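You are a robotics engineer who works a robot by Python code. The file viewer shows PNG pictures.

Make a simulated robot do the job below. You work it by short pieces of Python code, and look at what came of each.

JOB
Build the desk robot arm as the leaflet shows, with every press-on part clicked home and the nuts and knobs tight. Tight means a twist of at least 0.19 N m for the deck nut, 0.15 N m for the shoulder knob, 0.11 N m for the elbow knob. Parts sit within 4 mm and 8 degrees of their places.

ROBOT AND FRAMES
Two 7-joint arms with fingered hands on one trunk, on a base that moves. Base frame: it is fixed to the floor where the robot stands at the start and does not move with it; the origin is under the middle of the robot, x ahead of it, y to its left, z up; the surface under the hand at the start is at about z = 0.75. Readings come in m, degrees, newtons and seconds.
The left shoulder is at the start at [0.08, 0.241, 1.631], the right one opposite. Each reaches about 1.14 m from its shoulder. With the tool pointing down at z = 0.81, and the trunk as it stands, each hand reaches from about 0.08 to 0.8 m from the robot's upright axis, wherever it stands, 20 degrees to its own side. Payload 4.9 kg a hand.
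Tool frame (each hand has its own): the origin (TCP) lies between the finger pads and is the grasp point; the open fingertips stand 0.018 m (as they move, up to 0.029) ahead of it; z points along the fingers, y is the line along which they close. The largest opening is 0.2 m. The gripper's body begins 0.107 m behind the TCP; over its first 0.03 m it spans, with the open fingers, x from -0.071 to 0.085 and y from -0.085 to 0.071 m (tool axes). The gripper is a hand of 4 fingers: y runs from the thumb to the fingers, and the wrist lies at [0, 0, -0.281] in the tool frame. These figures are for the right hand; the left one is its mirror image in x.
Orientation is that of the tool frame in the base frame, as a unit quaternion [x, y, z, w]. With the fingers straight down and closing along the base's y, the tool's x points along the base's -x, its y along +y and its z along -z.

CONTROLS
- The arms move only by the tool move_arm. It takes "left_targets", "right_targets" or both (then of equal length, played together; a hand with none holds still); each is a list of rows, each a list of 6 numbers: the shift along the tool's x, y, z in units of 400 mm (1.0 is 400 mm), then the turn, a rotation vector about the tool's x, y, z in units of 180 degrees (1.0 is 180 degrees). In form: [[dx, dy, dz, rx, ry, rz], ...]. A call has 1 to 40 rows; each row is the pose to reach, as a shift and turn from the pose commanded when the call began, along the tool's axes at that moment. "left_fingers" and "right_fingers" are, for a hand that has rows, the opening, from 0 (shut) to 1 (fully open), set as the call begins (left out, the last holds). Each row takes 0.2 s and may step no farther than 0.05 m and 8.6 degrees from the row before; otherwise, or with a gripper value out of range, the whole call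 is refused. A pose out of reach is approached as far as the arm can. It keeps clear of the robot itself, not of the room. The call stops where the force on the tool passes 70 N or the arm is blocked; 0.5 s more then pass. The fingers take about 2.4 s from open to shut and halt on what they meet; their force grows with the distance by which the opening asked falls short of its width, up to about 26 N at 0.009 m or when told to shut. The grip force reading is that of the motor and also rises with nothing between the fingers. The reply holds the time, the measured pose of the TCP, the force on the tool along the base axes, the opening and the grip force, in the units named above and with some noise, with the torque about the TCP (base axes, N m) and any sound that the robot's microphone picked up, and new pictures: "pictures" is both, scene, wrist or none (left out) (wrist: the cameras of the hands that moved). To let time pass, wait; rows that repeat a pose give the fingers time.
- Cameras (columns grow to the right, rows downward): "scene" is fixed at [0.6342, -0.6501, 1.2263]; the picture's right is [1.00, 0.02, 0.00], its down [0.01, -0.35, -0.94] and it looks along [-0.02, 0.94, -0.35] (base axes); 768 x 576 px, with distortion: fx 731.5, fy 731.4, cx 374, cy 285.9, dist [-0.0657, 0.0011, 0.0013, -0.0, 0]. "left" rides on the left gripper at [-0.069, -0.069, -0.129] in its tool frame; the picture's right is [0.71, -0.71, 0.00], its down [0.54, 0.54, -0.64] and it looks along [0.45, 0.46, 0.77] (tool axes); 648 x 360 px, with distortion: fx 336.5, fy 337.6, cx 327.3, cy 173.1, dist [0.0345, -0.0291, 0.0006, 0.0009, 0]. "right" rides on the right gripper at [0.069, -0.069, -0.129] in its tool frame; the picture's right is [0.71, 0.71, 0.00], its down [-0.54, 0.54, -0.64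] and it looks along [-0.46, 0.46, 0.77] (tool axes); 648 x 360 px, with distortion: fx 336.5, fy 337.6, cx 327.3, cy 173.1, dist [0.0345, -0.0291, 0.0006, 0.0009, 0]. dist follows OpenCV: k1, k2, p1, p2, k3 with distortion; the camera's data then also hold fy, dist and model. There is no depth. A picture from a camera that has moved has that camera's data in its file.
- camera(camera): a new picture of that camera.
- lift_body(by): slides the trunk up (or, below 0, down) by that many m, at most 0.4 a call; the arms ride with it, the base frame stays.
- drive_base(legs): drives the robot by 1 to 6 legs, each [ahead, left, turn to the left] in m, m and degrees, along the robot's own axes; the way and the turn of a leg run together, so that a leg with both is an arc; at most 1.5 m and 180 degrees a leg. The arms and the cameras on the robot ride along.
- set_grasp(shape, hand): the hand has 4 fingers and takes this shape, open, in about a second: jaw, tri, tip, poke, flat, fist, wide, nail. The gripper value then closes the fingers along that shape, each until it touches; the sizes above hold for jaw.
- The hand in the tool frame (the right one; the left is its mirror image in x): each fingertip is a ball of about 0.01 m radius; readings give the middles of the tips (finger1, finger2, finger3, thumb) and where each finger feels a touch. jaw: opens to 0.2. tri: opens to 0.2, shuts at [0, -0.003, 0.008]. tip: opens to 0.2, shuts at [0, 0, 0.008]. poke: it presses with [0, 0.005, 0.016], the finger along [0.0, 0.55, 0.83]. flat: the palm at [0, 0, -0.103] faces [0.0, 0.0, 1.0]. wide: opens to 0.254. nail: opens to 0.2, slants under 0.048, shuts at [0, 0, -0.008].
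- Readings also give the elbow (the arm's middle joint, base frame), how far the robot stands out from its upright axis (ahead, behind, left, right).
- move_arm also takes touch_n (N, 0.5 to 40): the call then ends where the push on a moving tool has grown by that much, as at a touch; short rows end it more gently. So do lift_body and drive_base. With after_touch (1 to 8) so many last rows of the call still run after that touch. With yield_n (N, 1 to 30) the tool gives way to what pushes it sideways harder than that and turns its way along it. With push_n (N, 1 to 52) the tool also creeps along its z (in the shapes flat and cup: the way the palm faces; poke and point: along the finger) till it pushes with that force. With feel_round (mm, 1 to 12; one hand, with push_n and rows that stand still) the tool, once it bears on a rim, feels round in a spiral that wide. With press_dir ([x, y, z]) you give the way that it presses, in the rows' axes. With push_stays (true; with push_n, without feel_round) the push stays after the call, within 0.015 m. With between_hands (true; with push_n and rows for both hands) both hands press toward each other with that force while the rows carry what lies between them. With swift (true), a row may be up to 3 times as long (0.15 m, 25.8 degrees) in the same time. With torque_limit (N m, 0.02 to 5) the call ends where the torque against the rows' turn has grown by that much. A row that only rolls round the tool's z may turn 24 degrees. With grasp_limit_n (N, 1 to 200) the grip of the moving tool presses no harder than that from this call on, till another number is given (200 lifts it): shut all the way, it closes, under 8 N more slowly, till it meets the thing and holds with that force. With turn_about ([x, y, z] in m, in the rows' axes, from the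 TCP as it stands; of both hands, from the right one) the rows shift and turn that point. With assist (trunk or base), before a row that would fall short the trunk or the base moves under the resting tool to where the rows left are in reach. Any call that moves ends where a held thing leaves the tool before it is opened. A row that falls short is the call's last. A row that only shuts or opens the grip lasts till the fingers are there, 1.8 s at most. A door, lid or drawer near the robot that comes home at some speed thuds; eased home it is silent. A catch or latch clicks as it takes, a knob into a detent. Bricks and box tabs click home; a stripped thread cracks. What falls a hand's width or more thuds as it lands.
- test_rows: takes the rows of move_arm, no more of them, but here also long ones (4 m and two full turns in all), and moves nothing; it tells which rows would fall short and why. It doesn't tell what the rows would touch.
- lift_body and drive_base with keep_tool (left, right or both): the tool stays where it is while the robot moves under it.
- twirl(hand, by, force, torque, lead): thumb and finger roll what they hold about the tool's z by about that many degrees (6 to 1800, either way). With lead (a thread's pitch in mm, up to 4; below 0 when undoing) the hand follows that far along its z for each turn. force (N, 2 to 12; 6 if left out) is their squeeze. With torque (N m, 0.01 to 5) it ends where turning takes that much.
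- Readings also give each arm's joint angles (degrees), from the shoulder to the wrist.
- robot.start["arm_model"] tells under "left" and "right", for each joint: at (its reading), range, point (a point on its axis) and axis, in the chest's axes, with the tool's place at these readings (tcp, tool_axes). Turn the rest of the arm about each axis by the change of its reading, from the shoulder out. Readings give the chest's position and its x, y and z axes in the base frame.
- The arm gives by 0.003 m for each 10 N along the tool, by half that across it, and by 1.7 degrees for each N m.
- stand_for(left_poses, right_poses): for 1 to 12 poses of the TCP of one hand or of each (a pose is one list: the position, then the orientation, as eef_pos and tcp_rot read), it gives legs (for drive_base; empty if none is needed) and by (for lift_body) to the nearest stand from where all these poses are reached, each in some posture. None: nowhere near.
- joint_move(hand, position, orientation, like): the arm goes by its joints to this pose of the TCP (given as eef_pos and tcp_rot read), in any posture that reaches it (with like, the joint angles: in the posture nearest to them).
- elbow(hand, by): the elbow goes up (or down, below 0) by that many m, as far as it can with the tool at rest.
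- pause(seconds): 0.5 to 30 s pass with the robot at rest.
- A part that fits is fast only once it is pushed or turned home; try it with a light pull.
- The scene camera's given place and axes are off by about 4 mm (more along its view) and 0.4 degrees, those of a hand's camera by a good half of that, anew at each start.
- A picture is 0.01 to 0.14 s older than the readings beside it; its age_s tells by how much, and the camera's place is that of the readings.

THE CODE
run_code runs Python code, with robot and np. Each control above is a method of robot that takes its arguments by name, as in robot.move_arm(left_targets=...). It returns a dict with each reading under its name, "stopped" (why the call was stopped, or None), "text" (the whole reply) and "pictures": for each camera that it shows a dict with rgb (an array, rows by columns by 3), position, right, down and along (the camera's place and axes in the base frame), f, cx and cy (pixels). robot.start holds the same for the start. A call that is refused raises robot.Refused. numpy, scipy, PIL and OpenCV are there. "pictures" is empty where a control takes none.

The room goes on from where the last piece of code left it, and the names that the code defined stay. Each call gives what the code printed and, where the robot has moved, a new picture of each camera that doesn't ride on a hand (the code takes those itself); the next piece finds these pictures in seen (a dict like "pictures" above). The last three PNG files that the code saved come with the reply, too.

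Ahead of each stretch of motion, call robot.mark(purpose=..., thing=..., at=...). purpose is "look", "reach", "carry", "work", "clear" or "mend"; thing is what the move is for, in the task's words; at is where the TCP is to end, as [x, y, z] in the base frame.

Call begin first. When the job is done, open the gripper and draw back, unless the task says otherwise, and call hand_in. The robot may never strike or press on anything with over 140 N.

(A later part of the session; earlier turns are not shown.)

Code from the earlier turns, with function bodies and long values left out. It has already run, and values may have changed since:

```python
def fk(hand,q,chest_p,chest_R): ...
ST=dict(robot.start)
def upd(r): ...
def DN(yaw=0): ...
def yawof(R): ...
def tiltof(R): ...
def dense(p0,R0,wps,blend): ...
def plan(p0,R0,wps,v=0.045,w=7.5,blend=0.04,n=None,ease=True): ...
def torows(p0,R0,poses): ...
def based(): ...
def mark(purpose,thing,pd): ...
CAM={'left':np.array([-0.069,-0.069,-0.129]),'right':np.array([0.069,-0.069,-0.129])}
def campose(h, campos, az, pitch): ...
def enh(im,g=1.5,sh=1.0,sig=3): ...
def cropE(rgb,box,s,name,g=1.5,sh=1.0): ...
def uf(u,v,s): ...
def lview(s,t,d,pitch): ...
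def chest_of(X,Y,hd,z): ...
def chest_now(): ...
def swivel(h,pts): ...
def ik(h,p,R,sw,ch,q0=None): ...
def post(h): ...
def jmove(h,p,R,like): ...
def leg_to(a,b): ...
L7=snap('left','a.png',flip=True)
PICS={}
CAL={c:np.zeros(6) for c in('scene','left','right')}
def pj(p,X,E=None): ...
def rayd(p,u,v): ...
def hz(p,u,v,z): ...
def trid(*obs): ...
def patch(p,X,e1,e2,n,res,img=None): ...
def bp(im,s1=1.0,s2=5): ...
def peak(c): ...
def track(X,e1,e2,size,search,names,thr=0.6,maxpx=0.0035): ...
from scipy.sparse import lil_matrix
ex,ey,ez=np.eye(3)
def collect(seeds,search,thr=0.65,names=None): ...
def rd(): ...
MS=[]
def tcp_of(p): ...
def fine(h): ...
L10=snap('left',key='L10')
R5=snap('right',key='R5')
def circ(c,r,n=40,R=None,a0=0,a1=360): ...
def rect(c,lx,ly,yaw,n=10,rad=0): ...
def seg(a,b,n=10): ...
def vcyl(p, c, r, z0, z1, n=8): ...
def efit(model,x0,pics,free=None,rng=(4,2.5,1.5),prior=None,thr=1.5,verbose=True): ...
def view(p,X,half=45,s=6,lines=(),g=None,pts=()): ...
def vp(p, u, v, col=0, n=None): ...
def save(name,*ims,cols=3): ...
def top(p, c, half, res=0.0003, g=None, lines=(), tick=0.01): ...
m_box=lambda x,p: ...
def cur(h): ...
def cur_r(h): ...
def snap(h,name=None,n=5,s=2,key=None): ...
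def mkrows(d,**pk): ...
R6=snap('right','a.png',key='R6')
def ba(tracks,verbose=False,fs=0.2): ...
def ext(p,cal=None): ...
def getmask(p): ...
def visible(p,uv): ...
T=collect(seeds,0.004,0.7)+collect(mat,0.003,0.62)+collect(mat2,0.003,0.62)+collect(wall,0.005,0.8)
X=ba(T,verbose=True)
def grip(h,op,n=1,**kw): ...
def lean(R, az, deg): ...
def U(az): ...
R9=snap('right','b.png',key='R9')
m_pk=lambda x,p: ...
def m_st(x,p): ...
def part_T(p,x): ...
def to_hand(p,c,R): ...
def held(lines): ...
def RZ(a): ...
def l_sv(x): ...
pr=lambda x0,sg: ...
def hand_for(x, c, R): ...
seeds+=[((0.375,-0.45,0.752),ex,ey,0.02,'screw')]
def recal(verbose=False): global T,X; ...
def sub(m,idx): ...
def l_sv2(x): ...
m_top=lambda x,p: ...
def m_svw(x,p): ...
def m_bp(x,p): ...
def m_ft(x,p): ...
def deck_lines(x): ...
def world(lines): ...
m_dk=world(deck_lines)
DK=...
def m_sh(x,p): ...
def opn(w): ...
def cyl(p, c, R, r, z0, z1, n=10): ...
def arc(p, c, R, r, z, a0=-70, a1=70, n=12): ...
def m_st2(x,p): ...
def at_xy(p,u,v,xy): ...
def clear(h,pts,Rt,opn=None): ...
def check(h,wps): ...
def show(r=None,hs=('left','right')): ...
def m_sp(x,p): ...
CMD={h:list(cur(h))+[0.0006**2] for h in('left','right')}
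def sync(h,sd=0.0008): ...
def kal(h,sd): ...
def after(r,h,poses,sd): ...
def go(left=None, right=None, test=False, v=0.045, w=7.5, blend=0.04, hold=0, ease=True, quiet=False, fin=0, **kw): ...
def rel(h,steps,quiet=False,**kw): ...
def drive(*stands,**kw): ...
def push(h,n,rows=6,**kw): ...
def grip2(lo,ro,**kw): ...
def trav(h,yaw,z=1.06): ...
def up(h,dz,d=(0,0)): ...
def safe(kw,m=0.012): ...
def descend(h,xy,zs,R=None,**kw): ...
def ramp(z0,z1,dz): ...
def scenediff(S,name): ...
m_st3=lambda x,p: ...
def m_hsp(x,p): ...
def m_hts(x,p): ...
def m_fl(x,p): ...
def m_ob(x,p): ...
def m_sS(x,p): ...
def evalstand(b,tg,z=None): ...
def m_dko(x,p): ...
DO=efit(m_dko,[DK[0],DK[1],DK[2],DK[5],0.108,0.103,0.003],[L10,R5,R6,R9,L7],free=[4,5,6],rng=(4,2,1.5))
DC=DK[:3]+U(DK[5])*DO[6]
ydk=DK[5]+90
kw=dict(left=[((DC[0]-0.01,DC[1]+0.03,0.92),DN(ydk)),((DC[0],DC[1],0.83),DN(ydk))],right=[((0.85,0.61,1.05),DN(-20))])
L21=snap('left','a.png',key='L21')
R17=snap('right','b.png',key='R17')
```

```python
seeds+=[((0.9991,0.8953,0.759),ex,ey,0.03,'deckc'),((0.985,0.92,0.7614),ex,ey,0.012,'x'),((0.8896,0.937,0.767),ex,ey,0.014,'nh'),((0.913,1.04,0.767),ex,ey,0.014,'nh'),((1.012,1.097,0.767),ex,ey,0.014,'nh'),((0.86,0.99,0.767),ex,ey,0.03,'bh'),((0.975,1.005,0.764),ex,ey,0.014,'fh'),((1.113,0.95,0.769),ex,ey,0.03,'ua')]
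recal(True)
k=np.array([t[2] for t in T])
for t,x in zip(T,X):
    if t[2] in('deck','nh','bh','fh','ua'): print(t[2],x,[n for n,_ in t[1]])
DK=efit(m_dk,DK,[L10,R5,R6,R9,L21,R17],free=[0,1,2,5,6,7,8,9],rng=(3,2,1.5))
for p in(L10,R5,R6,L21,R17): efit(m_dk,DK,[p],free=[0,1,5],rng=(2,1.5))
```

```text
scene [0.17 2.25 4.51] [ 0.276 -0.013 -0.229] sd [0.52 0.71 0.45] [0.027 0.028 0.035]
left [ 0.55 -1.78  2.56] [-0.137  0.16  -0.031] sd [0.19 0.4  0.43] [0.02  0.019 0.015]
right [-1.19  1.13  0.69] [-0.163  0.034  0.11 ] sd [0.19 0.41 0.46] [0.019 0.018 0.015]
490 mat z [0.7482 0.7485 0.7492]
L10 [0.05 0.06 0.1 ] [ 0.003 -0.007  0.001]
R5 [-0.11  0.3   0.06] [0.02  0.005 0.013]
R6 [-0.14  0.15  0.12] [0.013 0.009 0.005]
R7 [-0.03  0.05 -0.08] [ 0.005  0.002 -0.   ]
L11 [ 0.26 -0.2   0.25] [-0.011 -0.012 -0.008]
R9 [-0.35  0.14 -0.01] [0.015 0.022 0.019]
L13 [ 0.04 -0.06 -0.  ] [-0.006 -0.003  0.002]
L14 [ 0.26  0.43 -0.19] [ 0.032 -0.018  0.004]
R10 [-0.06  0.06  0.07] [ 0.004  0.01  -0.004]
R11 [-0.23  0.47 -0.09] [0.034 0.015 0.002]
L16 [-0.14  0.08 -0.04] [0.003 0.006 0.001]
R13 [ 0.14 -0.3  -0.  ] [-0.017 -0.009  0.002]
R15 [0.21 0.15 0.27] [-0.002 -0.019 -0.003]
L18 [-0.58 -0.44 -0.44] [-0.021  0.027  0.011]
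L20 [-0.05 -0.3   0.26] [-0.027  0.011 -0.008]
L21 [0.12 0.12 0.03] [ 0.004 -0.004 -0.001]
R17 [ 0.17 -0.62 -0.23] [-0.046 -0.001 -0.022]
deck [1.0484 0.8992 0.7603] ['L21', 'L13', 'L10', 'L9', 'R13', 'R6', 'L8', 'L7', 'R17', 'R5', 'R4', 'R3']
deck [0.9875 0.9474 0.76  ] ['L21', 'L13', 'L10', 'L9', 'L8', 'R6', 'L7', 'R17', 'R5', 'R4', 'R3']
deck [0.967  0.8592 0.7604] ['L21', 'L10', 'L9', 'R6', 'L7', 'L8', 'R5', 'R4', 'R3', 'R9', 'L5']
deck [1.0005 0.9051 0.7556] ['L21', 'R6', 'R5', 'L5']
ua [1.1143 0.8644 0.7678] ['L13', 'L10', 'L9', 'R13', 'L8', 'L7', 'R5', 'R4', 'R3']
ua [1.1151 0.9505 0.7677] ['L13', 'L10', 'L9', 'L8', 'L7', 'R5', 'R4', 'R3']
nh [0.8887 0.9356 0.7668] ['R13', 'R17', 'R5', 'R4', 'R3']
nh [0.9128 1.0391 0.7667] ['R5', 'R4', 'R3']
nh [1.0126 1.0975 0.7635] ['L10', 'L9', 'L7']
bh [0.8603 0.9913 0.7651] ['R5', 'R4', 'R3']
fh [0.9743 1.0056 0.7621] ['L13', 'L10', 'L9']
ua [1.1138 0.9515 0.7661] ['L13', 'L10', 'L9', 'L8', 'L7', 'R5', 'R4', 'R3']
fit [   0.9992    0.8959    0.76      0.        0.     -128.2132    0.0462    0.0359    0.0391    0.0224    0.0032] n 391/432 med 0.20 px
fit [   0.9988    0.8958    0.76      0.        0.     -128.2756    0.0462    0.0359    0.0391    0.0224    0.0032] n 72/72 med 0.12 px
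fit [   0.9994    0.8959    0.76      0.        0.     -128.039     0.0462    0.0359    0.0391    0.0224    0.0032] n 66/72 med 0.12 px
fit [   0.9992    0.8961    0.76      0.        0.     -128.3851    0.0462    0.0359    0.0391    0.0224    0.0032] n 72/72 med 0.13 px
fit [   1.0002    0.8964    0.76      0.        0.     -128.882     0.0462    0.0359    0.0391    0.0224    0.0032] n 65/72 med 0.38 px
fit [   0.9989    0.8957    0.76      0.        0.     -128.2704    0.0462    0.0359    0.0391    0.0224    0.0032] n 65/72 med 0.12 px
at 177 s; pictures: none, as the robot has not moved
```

```python
import scipy.sparse as sp, scipy.sparse.linalg as spl
from scipy.optimize._numdiff import approx_derivative,group_columns
def ba2(tracks,sp_=0.00012,sr_=0.0002,intr=False,fs=0.1,commit=False,only_settled=False):
    if only_settled:
        tracks=[(t[0],[o for o in t[1] if 't' in PICS[o[0]] or o[0] in('SREF','L0','R0')])+t[2:] for t in tracks];tracks=[t for t in tracks if len(t[1])>1]
    names=sorted({n for t in tracks for n,_ in t[1]});cams=['scene','left','right'];ni={n:i for i,n in enumerate(names)};N=len(names);G=33
    O={n:([],[]) for n in names}
    for j,t in enumerate(tracks):
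        for n,uv in t[1]: O[n][0].append(j);O[n][1].append(uv)
    SG=np.concatenate([[1e-5]*6 if n[0]=='S' else [sp_]*3+[sr_]*3 if('t' in PICS[n] or n[1:]=='0') else [max(sp_,.0007)]*3+[max(sr_,.0008)]*3 for n in names])
    si=[.01,.01,.01,.01,.02] if intr else [1e-7]*5
    PR=np.array([.003]*3+[.005]*3+si+([.0016]*3+[.003]*3+si)*2)
    def f(x):
        X=x[G+6*N:].reshape(-1,3);r=[]
        for n in names:
            p=PICS[n];g=x[11*cams.index(p['cam']):][:11];c=g[:6]+x[G+6*ni[n]:][:6]
            q=dict(f=p['f']*(1+g[6]),fy=p['fy']*(1+g[6]+g[7]*.2),cx=p['cx']+g[8]*p['f'],cy=p['cy']+g[9]*p['f'],dist=np.array(p['dist'])+[g[10],0,0,0,0])
            e=(pj(q,X[O[n][0]],ext(p,c))-np.array(O[n][1]))/fs;a=np.linalg.norm(e,axis=1,keepdims=True)+1e-9
            r.append((e*np.sqrt(np.log1p(a*a/2)*2)/a).ravel())
        return np.concatenate(r+[x[:G]/PR,x[G:G+6*N]/SG])
    x=np.r_[np.concatenate([np.r_[CAL[c],np.zeros(5)] for c in cams]),np.zeros(6*N),np.array([t[0] for t in tracks]).ravel()]
    Sp=lil_matrix((len(f(x)),len(x)),dtype=int);k=0
    for n in names:
        ci=11*cams.index(PICS[n]['cam'])
        for j in O[n][0]:
            Sp[k:k+2,ci:ci+11]=1;Sp[k:k+2,G+6*ni[n]:G+6+6*ni[n]]=1;Sp[k:k+2,G+6*N+3*j:G+3+6*N+3*j]=1;k+=2
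    for i in range(G+6*N): Sp[k+i,i]=1
    Sp=Sp.tocsr();grp=group_columns(Sp);lam=1e-6;c0=(f(x)**2).sum()
    for it in range(60):
        J=approx_derivative(f,x,method='2-point',abs_step=1e-8,sparsity=(Sp,grp));H=(J.T@J).tocsc();g=J.T@f(x)
        for _ in range(8):
            dx=-spl.spsolve(H+lam*sp.diags(H.diagonal())+1e-3*sp.eye(len(x)),g);c1=(f(x+dx)**2).sum()
            if c1<c0: break
            lam*=10
        if c1>=c0: break
        x+=dx;lam/=10;dd=c0-c1;c0=c1
        if dd<0.02: break
    r=f(x);X=x[G+6*N:].reshape(-1,3);kk=np.array([t[2] for t in tracks])
    print('cost data %.0f (n %d) poses %.0f'%((r[:k]**2).sum(),k,(r[k+G:]**2).sum()),'mat z',np.median(X[kk=='mat'][:,2]).round(4))
    for i,c in enumerate(cams):
        g=x[11*i:11*i+11];print('  ',c,(g[:3]*1e3).round(2),np.degrees(g[3:6]).round(3),(g[6:]*100).round(2) if intr else '')
        if commit: CAL[c]=g[:6].copy()
    D={n:x[G+6*ni[n]:][:6] for n in names}
    if commit:
        for n in names: PICS[n]['d']=D[n]
    return D,x
T1=[(x,)+t[1:] for t,x in zip(T,X)]
D,_=ba2(T1);D,_=ba2(T1,intr=True);D,_=ba2(T1,0.0006,0.001);
for n,d in D.items():
    if 't' in PICS[n] and n[0]!='S': R=PICS[n]['R0'];print(n,(R.T@d[:3]*1e3).round(2),np.degrees(R.T@d[3:]).round(3))
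print((np.array(MS)*1e3).std(0),np.mean(MS,0))
```

```text
cost data 2407 (n 4400) poses 531 mat z 0.7471
   scene [0.29 3.97 4.71] [ 0.258 -0.003 -0.213] 
   left [-0.   -2.76  3.22] [-0.147  0.097 -0.02 ] 
   right [-1.34 -0.35  1.54] [-0.116  0.022  0.135] 
cost data 2098 (n 4400) poses 489 mat z 0.7476
   scene [-0.59  3.31  3.11] [-0.079  0.008 -0.139] [ 0.2  -0.63 -0.11 -0.64 -0.01]
   left [-0.06 -2.63  3.03] [-0.135  0.174 -0.013] [ 0.06  0.26 -0.12 -0.02  0.  ]
   right [-1.66  0.12  1.07] [-0.201  0.122  0.143] [ 0.12 -0.56 -0.25 -0.12  0.15]
cost data 1635 (n 4400) poses 116 mat z 0.7494
   scene [-0.53  1.57  4.34] [ 0.256 -0.017 -0.198] 
   left [ 0.45 -0.83  1.9 ] [-0.156  0.077 -0.046] 
   right [-1.23  0.95  0.07] [-0.053 -0.056  0.115] 
L10 [ 0.26  0.26 -0.14] [ 0.007 -0.038  0.014]
L11 [ 0.51  0.61 -1.37] [-0.066 -0.023  0.044]
L13 [-0.15  0.23  0.1 ] [ 0.012 -0.012 -0.017]
L14 [-0.63  0.1   1.18] [-0.003  0.024 -0.012]
L16 [ 0.36 -0.26 -0.39] [0.013 0.004 0.014]
L18 [-0.61 -1.75  0.51] [ 0.014  0.043 -0.062]
L20 [-0.32 -0.34 -0.13] [ 0.01  -0.043  0.01 ]
L21 [-1.27  0.2  -0.19] [-0.003 -0.037 -0.054]
R10 [ 0.4   0.87 -0.86] [0.029 0.002 0.045]
R11 [ 0.45 -0.35  0.76] [-0.027  0.079 -0.049]
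R13 [-0.24  0.12 -0.1 ] [ 0.03  -0.029 -0.037]
R15 [ 0.83  0.96 -0.48] [-0.072 -0.098  0.05 ]
R17 [-1.07 -0.19 -0.39] [ 0.005 -0.037  0.071]
R5 [0.58 0.11 0.35] [ 0.044  0.001 -0.028]
R6 [ 0.13 -0.11 -0.53] [ 0.004  0.066 -0.021]
R7 [-0.16  0.15  0.37] [-0.035  0.007  0.011]
R9 [ 0.51 -0.68 -0.05] [ 0.034  0.029 -0.045]
[0.8608 1.1536 1.207 ] [ 0.0693 -0.0689 -0.1295]
at 177 s; pictures: none, as the robot has not moved
```

```python
order='L10 R5 R6 R7 R8 L11 R9 L12 L13 L14 R10 L15 L15 L15 L15 R11 R12 L16 R13 L17 R14 R15 R16 L18 L19 L20 L21 R17'.split();print(len(order),len(MS))
A_=[];B_=[]
D,_=ba2(T1,0.001,0.001)
for n,m in zip(order,MS):
    p=globals()[n];h=p['cam'];m=m*([-1,1,1] if h=='left' else 1);d=p['tcp'][1].apply(CAM[h]-m)*1e3  # reading minus camera-derived
    if n in D: b=p['R0'].T@D[n][:3]*1e3;A_.append(d);B_.append(b);print(n,d.round(1),b.round(1))
    else: print(n,d.round(1))
A_=np.array(A_);B_=np.array(B_);print(np.corrcoef(A_.ravel(),B_.ravel())[0,1],(A_*B_).sum()/(A_*A_).sum())
```

```text
28 28
cost data 1819 (n 4400) poses 73 mat z 0.7498
   scene [-0.63  1.06  4.17] [ 0.266 -0.023 -0.196] 
   left [ 0.42 -0.55  1.68] [-0.166  0.084 -0.043] 
   right [-1.21  1.16 -0.28] [-0.063 -0.054  0.113] 
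L10 [-0.5 -0.2 -0.9] [ 0.2  0.4 -0.2]
R5 [0.6 0.6 0.8] [0.6 0.1 0.4]
R6 [1.5 1.  0.1] [ 0.2 -0.1 -0.6]
R7 [ 0.8 -0.   0.4] [-0.1  0.1  0.3]
R8 [ 2.   0.3 -0.2]
L11 [ 0.2  0.5 -3.1] [ 0.4  0.7 -1.6]
R9 [ 0.5 -0.5  0.3] [ 0.6 -0.8 -0. ]
L12 [-1.8  0.2  0.1]
L13 [-0.8 -0.3 -1.3] [-0.2  0.3  0. ]
L14 [-1.8  0.6 -0. ] [-0.8  0.1  1.4]
R10 [0.3 1.5 1. ] [ 0.5  1.2 -1.3]
L15 [-0.8  0.6  0.1]
L15 [-2.   1.6 -2.6]
L15 [-1.7 -0.3 -1.8]
L15 [-1.6  0.1  0.3]
R11 [0.6 0.3 0.9] [ 0.5 -0.4  0.9]
R12 [0.2 0.4 0.5]
L16 [ 0.1 -0.6 -1.9] [ 0.4 -0.3 -0.7]
R13 [1.6 0.7 0.8] [-0.3  0.1 -0.2]
L17 [-0.9  0.5 -0.6]
R14 [0.7 1.6 0.4]
R15 [0.8 2.5 0.9] [ 0.8  1.  -0.4]
R16 [ 0.5  0.9 -1.1]
L18 [ 0.  -0.8 -0.3] [-0.7 -1.9  0.6]
L19 [-1.4 -0.8 -2.3]
L20 [-1.2  0.1 -1.2] [-0.5 -0.4 -0. ]
L21 [-3.   0.9 -2.5] [-1.6  0.3 -0.5]
R17 [ 0.3 -0.3  0.7] [-1.1 -0.2 -0.5]
0.5396158172223987 0.33424552102076927
at 177 s; pictures: none, as the robot has not moved
```

```python
D,_=ba2(T1,0.0007,0.0008,commit=True)
def raw(p):
    q=dict(p);q.pop('d',None);return q
DK=efit(m_dk,DK,[L10,R5,R6,R9,L21,R17],free=[0,1,2,5,6,7,8,9],rng=(3,2,1.5))
d1=efit(m_dk,DK,[raw(L21)],free=[0,1,5],rng=(3,2,1.5));d2=efit(m_dk,DK,[raw(L21)],free=[0,1,2,5],rng=(3,2,1.5))
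DC=d1[:3]+U(d1[5])*DO[6];ydk=d1[5]+90
r=go(left=[((DC[0],DC[1],0.80),DN(ydk)),((DC[0],DC[1],0.781),DN(ydk))],v=0.02,left_fingers=opn(0.122),quiet=True)
r=descend('left',DC,ramp(0.781,0.768,0.002),touch_n=3);print(ST['left_fingertips'])
L22=snap('left','a.png')
```

```text
cost data 1765 (n 4400) poses 116 mat z 0.7495
   scene [-0.58  1.38  4.31] [ 0.263 -0.021 -0.201] 
   left [ 0.41 -0.76  1.9 ] [-0.164  0.078 -0.048] 
   right [-1.22  1.04 -0.01] [-0.064 -0.055  0.113] 
fit [   0.9987    0.8963    0.761     0.        0.     -128.2526    0.046     0.036     0.039     0.0221    0.0032] n 406/432 med 0.21 px
fit [   1.0002    0.8963    0.761     0.        0.     -128.9683    0.046     0.036     0.039     0.0221    0.0032] n 65/72 med 0.20 px
fit [   1.0002    0.8965    0.7606    0.        0.     -128.9468    0.046     0.036     0.039     0.0221    0.0032] n 65/72 med 0.23 px
STOPPED: stopped in row 6 (left hand): the force on the tool changed by as much as was asked; the commanded pose now lies on the row's line, as far along as the tool got
L t179.9 [0.9963 0.8931 0.7747] yaw -39.0 tilt 0.2 F [-0.3 -0.2  0.6] M [-0.05 -0.03 -0.03] op 0.1221 g 0.1 touch (-71.0,-2.5,19.6) - - - sw 104 q7 116
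[[-0.0703, -0.0002, 0.0084], [-0.0008, 0.07, 0.0077], [0.0706, -0.0002, 0.0082], [0.0001, -0.0711, 0.0084]]
at 180 s; pictures: scene, a.png
```

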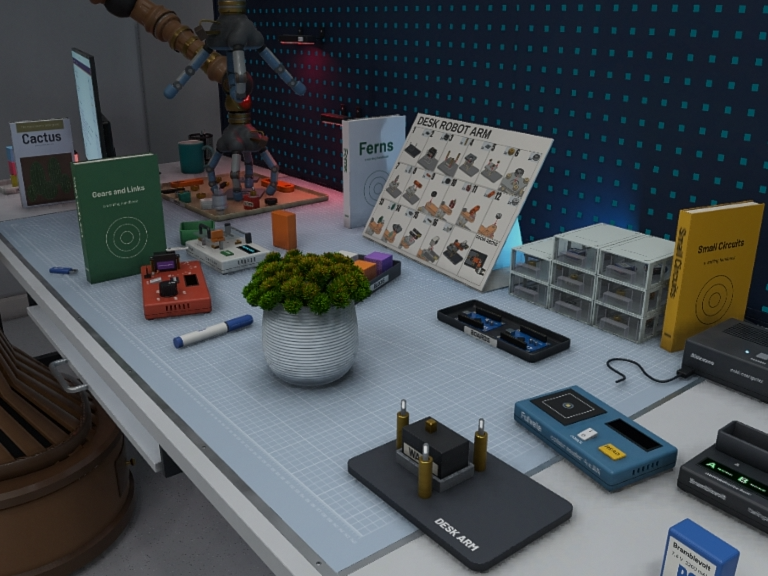

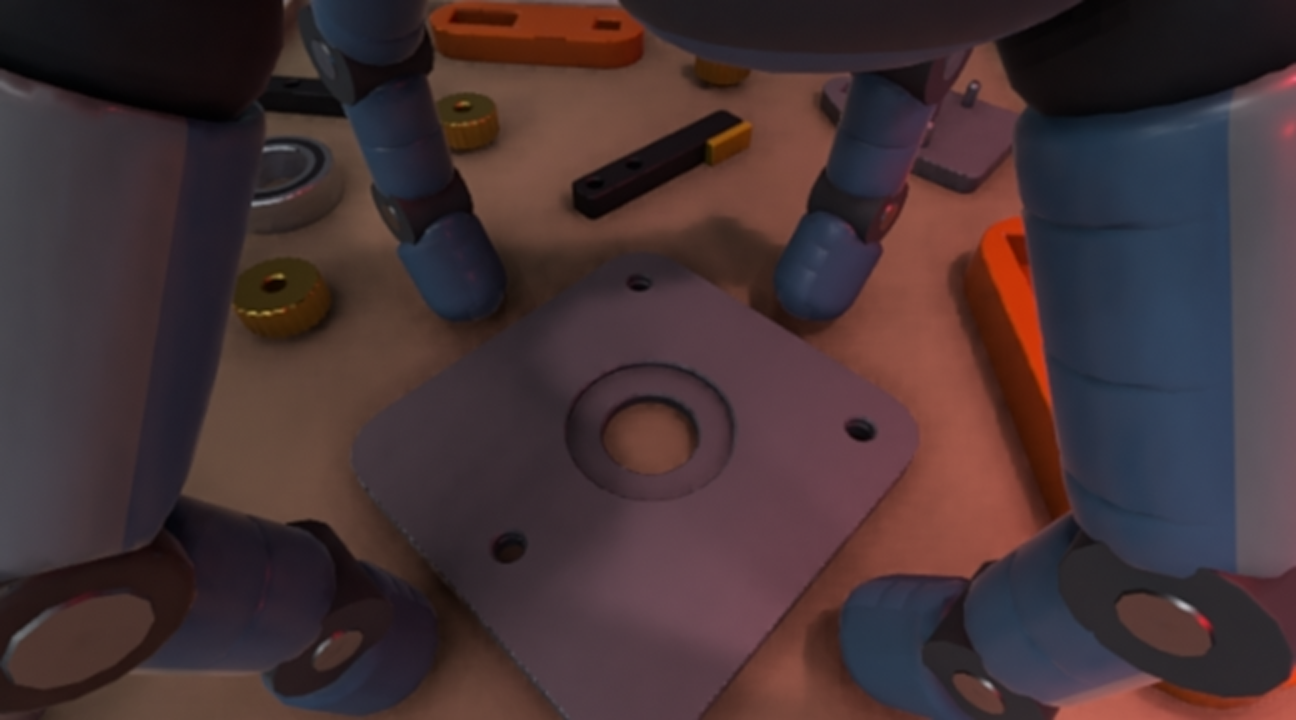

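```python
r=grip('left',0.0,grasp_limit_n=12);print(ST['left_fingertips'])
mark('carry','the deck',(0.55,-0.393,0.826))
r=rel('left',[(0,0,z) for z in(0.004,0.01,0.018,0.028,0.04,0.04)])
L23=snap('left','a.png')
```

```text
L t181.2 [0.9962 0.8937 0.7751] yaw -39.0 tilt 0.3 F [-0.2 -0.   1. ] M [ 0.   -0.01 -0.02] op 0.1036 g 4.5 touch (-53.0,-0.3,12.1) (-0.1,54.3,11.5) (53.5,0.1,13.3) (-0.1,-55.9,11.3) sw 104 q7 116
[[-0.0608, -0.0007, 0.0087], [0.0002, 0.0606, 0.0088], [0.0585, 0.0001, 0.0079], [0.0005, -0.0618, 0.0083]]
STOPPED: stopped in row 4 (left hand): the held thing left the tool; the commanded pose is now the measured one
L t182.4 [0.9972 0.8932 0.7848] yaw -39.0 tilt 0.4 F [-0.4  0.3 -0.6] M [0.   0.04 0.  ] op 0.0773 g 10.7  sw 104 q7 116
at 185 s; pictures: scene, a.png
```

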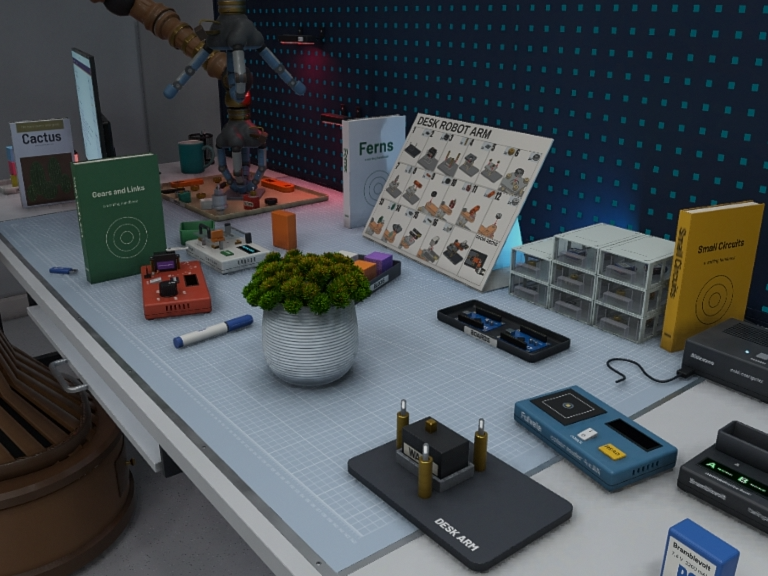

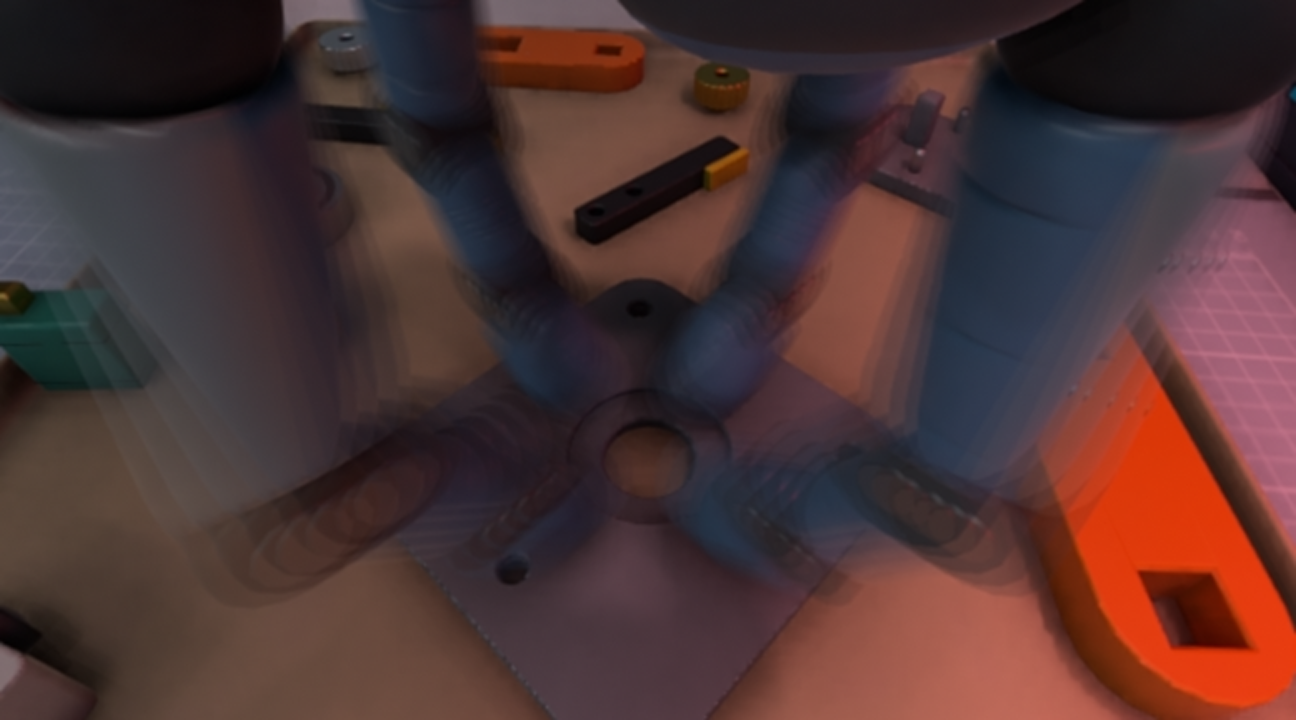

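```python
mark('mend','the deck (grip anew with the nails)',(0.996,0.893,0.76))
r=go(left=[((DC[0],DC[1],0.84),DN(ydk))],v=0.025,quiet=True)
r=upd(robot.set_grasp(shape='nail',hand='left'));print(ST['left_fingertips'])
r=grip('left',opn(0.118));print(ST['left_fingertips'])
L24=snap('left','a.png');R18=snap('right')
save('b.png',view(R18,L24['tcp'][0],70,6))
```

```text
[[-0.1397, -0.0002, -0.0089], [-0.0003, 0.1053, 0.0097], [0.1357, 0.0004, -0.0041], [0.0002, -0.105, 0.0095]]
L t189.4 [0.997  0.8935 0.8413] yaw -39.0 tilt 0.4 F [ 0.1 -0.  -0. ] M [-0.01  0.01  0.  ] op 0.1174 g 0.2  sw 103 q7 119
[[-0.1447, -0.0001, -0.0114], [-0.0004, 0.0679, 0.0074], [0.1462, -0.0002, -0.0132], [-0.0003, -0.0697, 0.0077]]
at 189 s; pictures: scene, a.png, b.png
```

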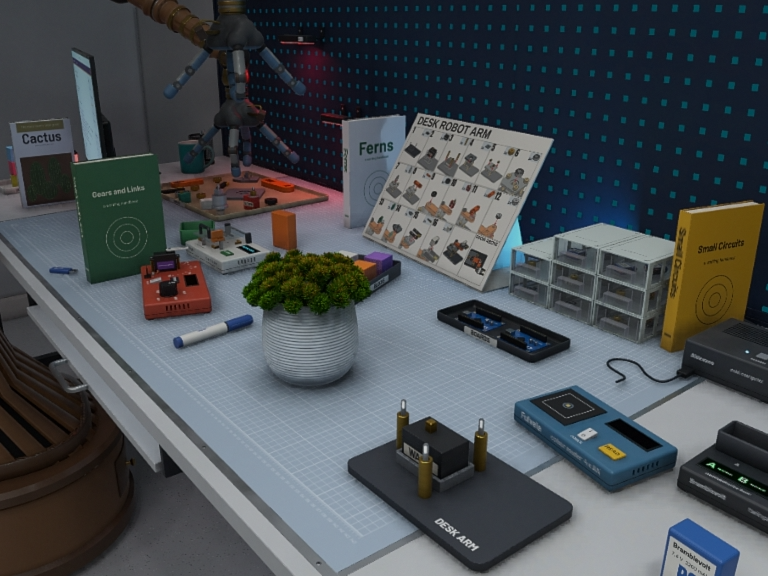

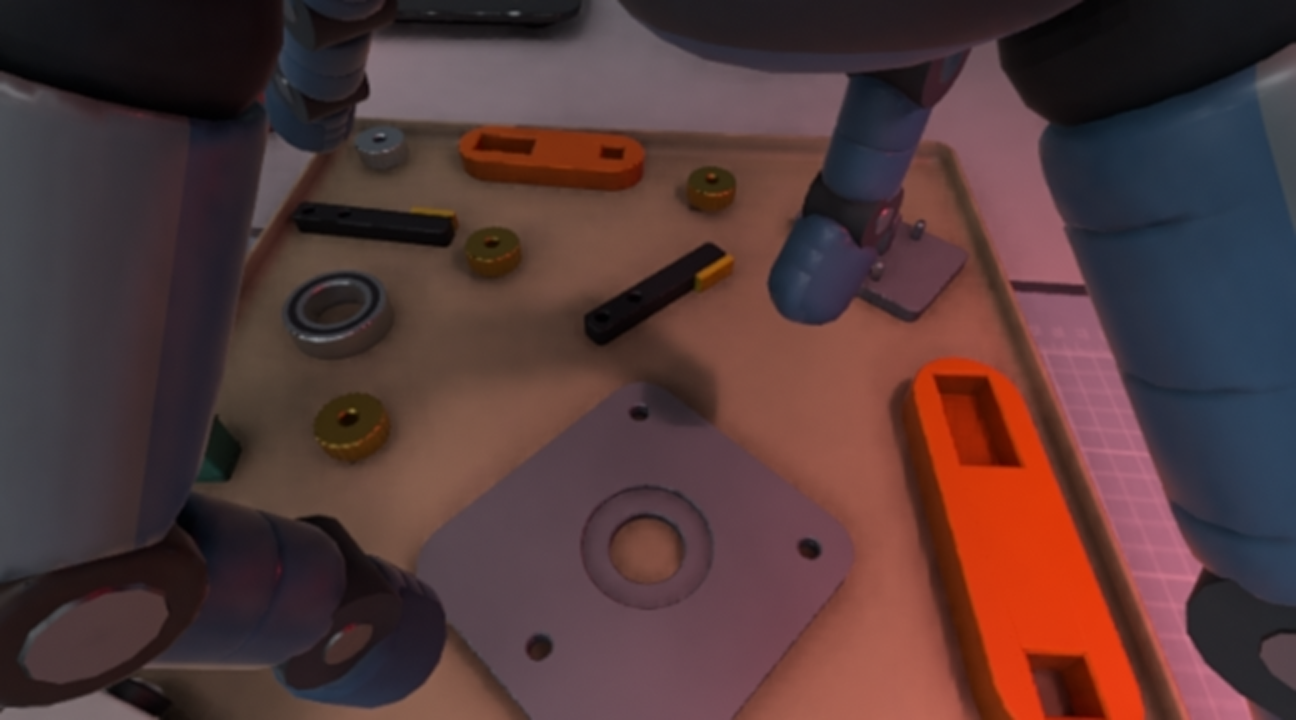

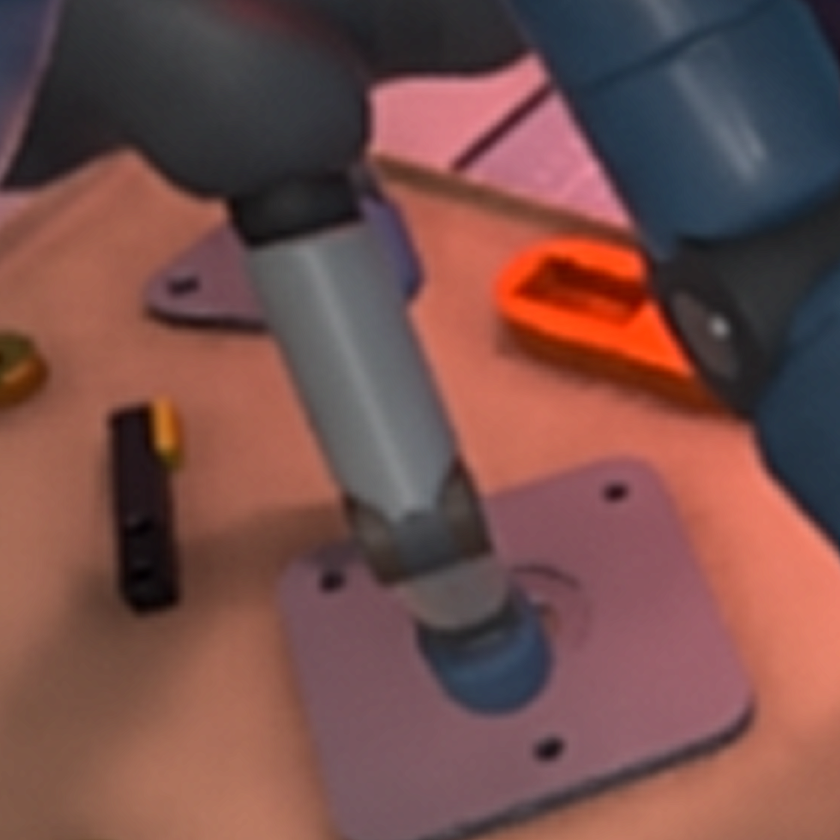

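```python
d1=efit(m_dk,d1,[L24],free=[0,1,5],rng=(3,2,1.5))
az=d1[5]+180+2;Gd=d1[:3]+U(az)*0.0315
r=go(left=[((Gd[0],Gd[1],0.80),DN(az-90)),((Gd[0],Gd[1],0.775),DN(az-90))],v=0.012,hold=3,left_fingers=opn(0.045));print(ST['left_fingertips'])
L25=snap('left','a.png');d2=efit(m_dk,d1,[L25],free=[0,1,5],rng=(3,2,1.5))
p,R=L25['tcp'];print('thumb',p+R.apply(ST['left_fingertips'][3]),'hole',d2[:3])
```

```text
fit [   0.9994    0.8963    0.761     0.        0.     -127.9674    0.046     0.036     0.039     0.0221    0.0032] n 65/72 med 0.18 px
L t192.0 [1.0165 0.9215 0.7744] yaw -36.3 tilt 0.2 F [ 0.2  0.3 -0.4] M [-0.01 -0.03  0.  ] op 0.0453 g 0.1  sw 104 q7 114
   err [[-1.4, -0.3, -0.6]]
[[-0.1463, -0.0003, -0.0123], [-0.0003, 0.0321, -0.0085], [0.1454, -0.0002, -0.0126], [0.0001, -0.0316, -0.0076]]
fit [   0.9986    0.8958    0.761     0.        0.     -128.0513    0.046     0.036     0.039     0.0221    0.0032] n 44/72 med 0.31 px
thumb [0.9977 0.8961 0.782 ] hole [0.9986 0.8958 0.761 ]
at 192 s; pictures: scene, a.png
```

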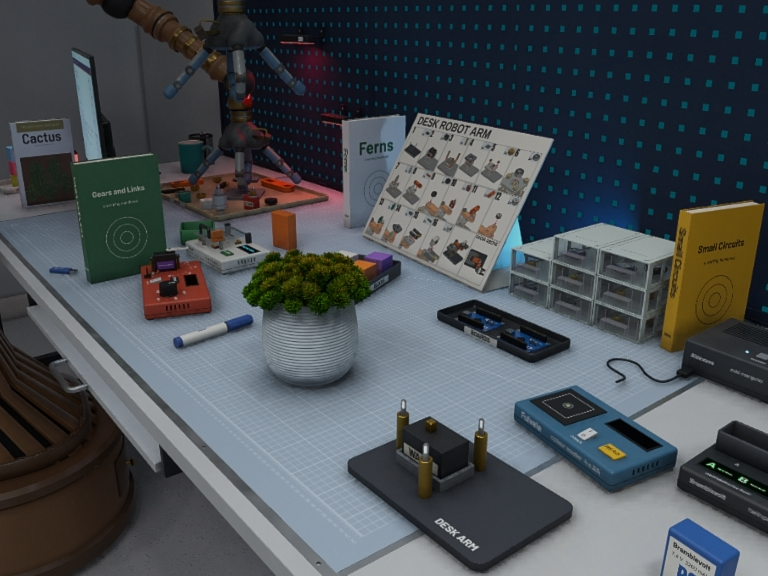

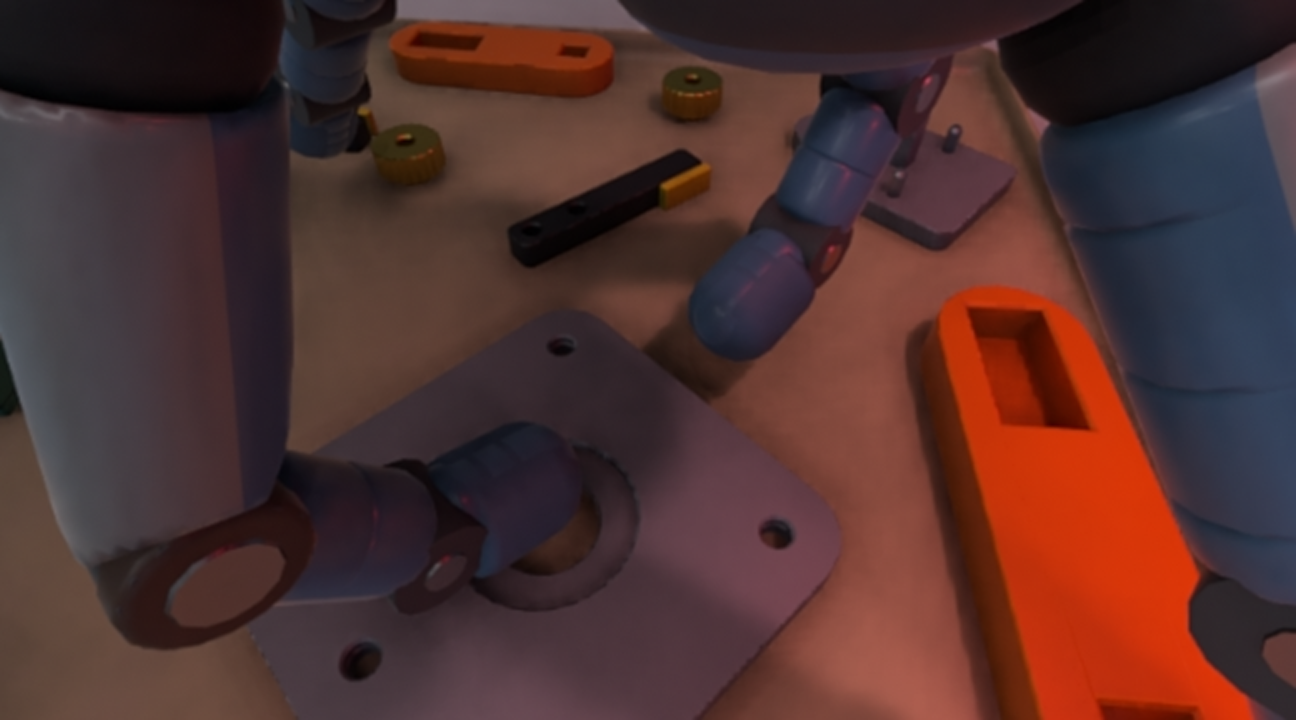

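```python
p=cur('left')[0];tg=p[:2]+(d2[:2]-(p+R.apply([0,-0.0318,0]))[:2])
r=descend('left',tg,ramp(0.7744,0.752,0.0025),touch_n=3);print(ST['left_fingertips'])
L26=snap('left','a.png')
```

```text
STOPPED: stopped in row 9 (left hand): the force on the tool changed by as much as was asked; the commanded pose now lies on the row's line, as far along as the tool got
L t194.3 [1.0174 0.9219 0.758 ] yaw -36.2 tilt 0.3 F [0.6 0.1 1.4] M [-0.09  0.06  0.  ] op 0.0472 g 0.1 touch - - - (0.0,-52.6,-3.8) sw 103 q7 113
[[-0.1466, -0.0004, -0.0133], [-0.0003, 0.0321, -0.0085], [0.1463, 0.0005, -0.0124], [0.0001, -0.0316, -0.0076]]
at 194 s; pictures: scene, a.png
```

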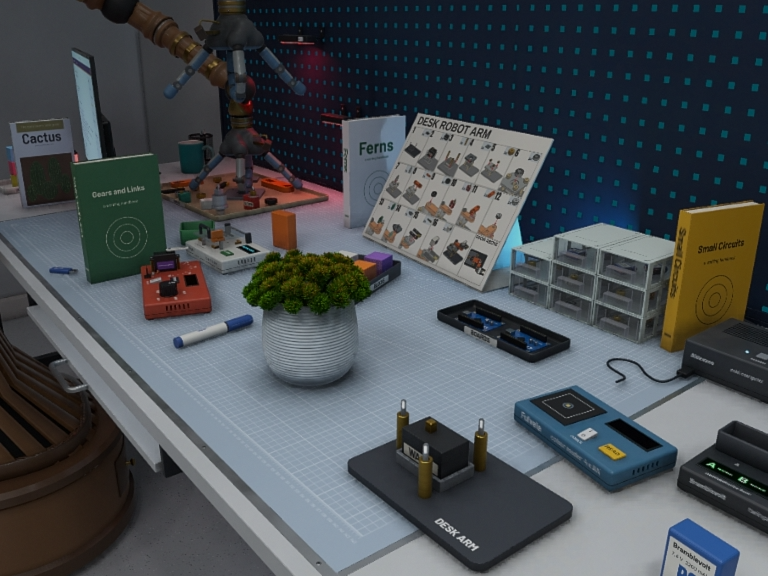

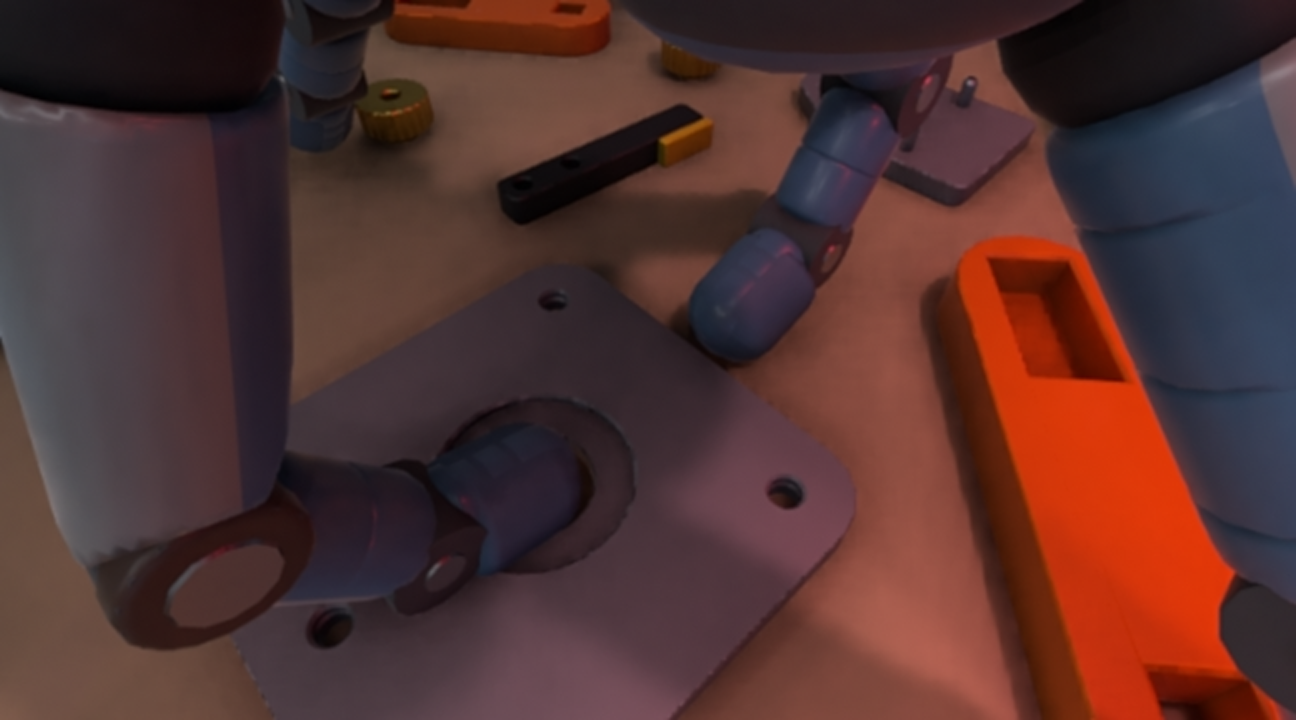

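```python
def nailshut(h,n=5,rows=6):
    r=upd(robot.move_arm(**{h+'_targets':[[0]*6]*rows,h+'_fingers':0.0},grasp_limit_n=n,push_n=3));show(r,(h,));sync(h);CMD[h][0]=CMD[h][0]-[0,0,0.0003*ST[h+'_force'][2]];print(ST[h+'_fingertips'],ST[h+'_force']);return r
r=nailshut('left',5,8)
L27=snap('left','a.png')
```

```text
L t197.6 [1.0179 0.9216 0.7614] yaw -36.3 tilt 0.1 F [ 0.1 -0.3  5. ] M [-0.02 -0.12 -0.04] op 0.0332 g 4.6 touch (-129.3,-0.2,5.4) (-0.2,19.7,-4.8) (130.3,0.2,6.8) (-0.2,-20.5,0.5) sw 103 q7 113
[[-0.1303, 0.0002, -0.001], [0.0003, 0.0261, -0.0084], [0.1295, -0.0002, -0.0007], [-0.0002, -0.0266, -0.0074]] [-0.1, -0.1, 6.4]
at 198 s; pictures: scene, a.png
```

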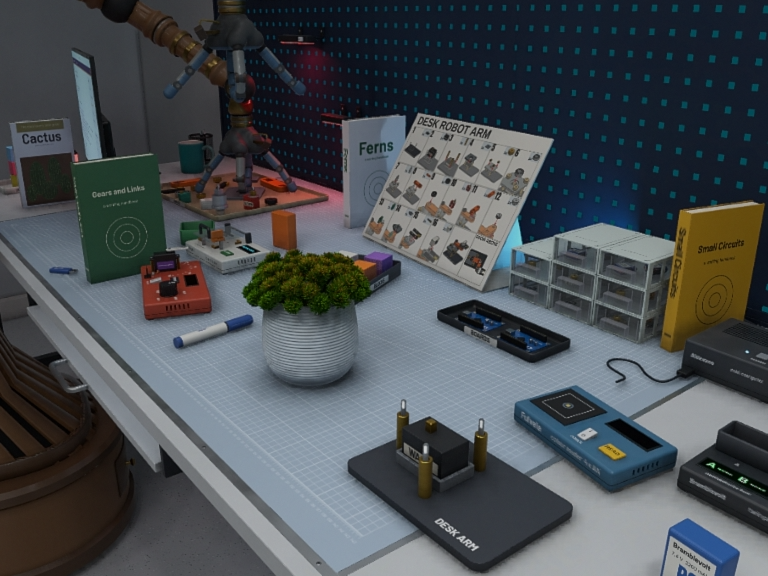

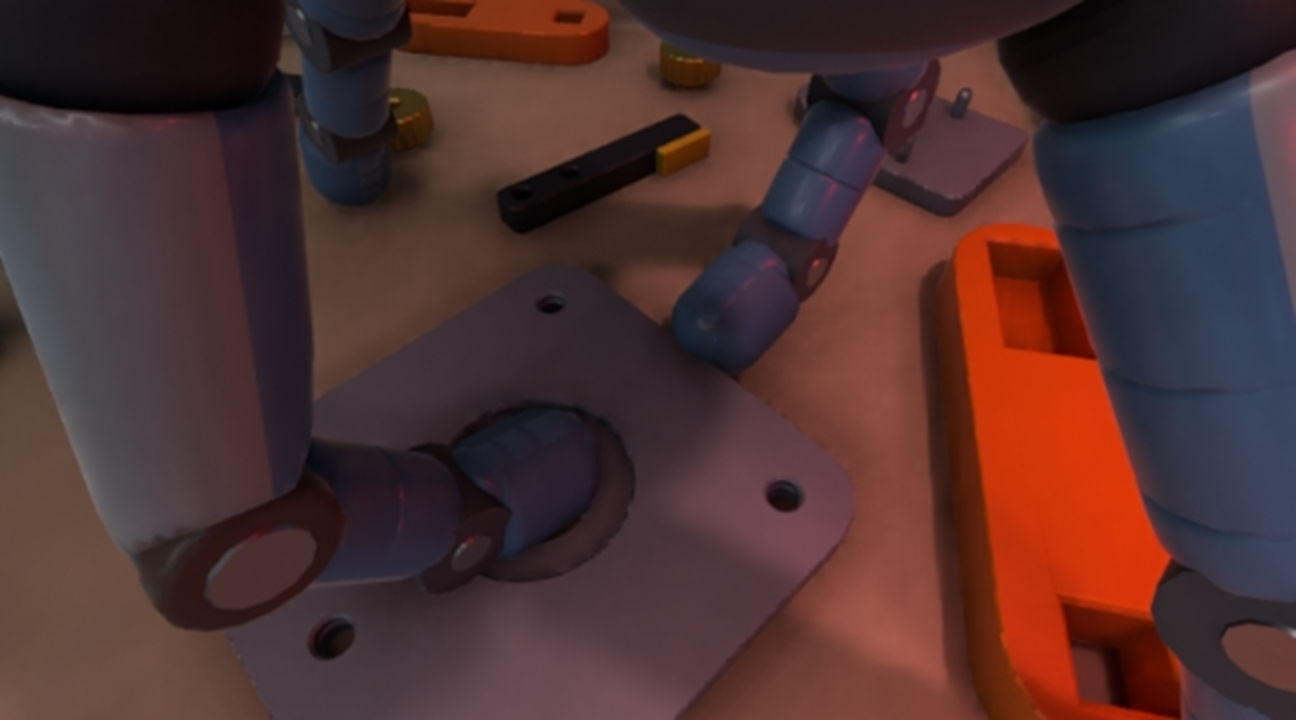

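```python
mark('carry','the deck',(0.55,-0.428,0.822))
r=rel('left',[(0,0,z) for z in(0.003,0.007,0.012,0.018,0.024,0.028,0.028,0.028)]);print(ST['left_fingertips'])
L28=snap('left','a.png');R18=snap('right')
save('b.png',view(R18,L28['tcp'][0],70,6))
```

```text
STOPPED: stopped in row 5 (left hand): the held thing left the tool; the commanded pose is now the measured one
L t198.8 [1.0168 0.9224 0.7715] yaw -36.2 tilt 0.3 F [-0.4  0.  -0.4] M [0.   0.02 0.01] op 0.029 g 4.7  sw 102 q7 114
[[-0.1243, -0.0004, 0.0014], [-0.0002, 0.0209, -0.0101], [0.124, -0.0003, 0.0026], [0.0006, -0.0235, -0.0098]]
at 200 s; pictures: scene, a.png, b.png
```

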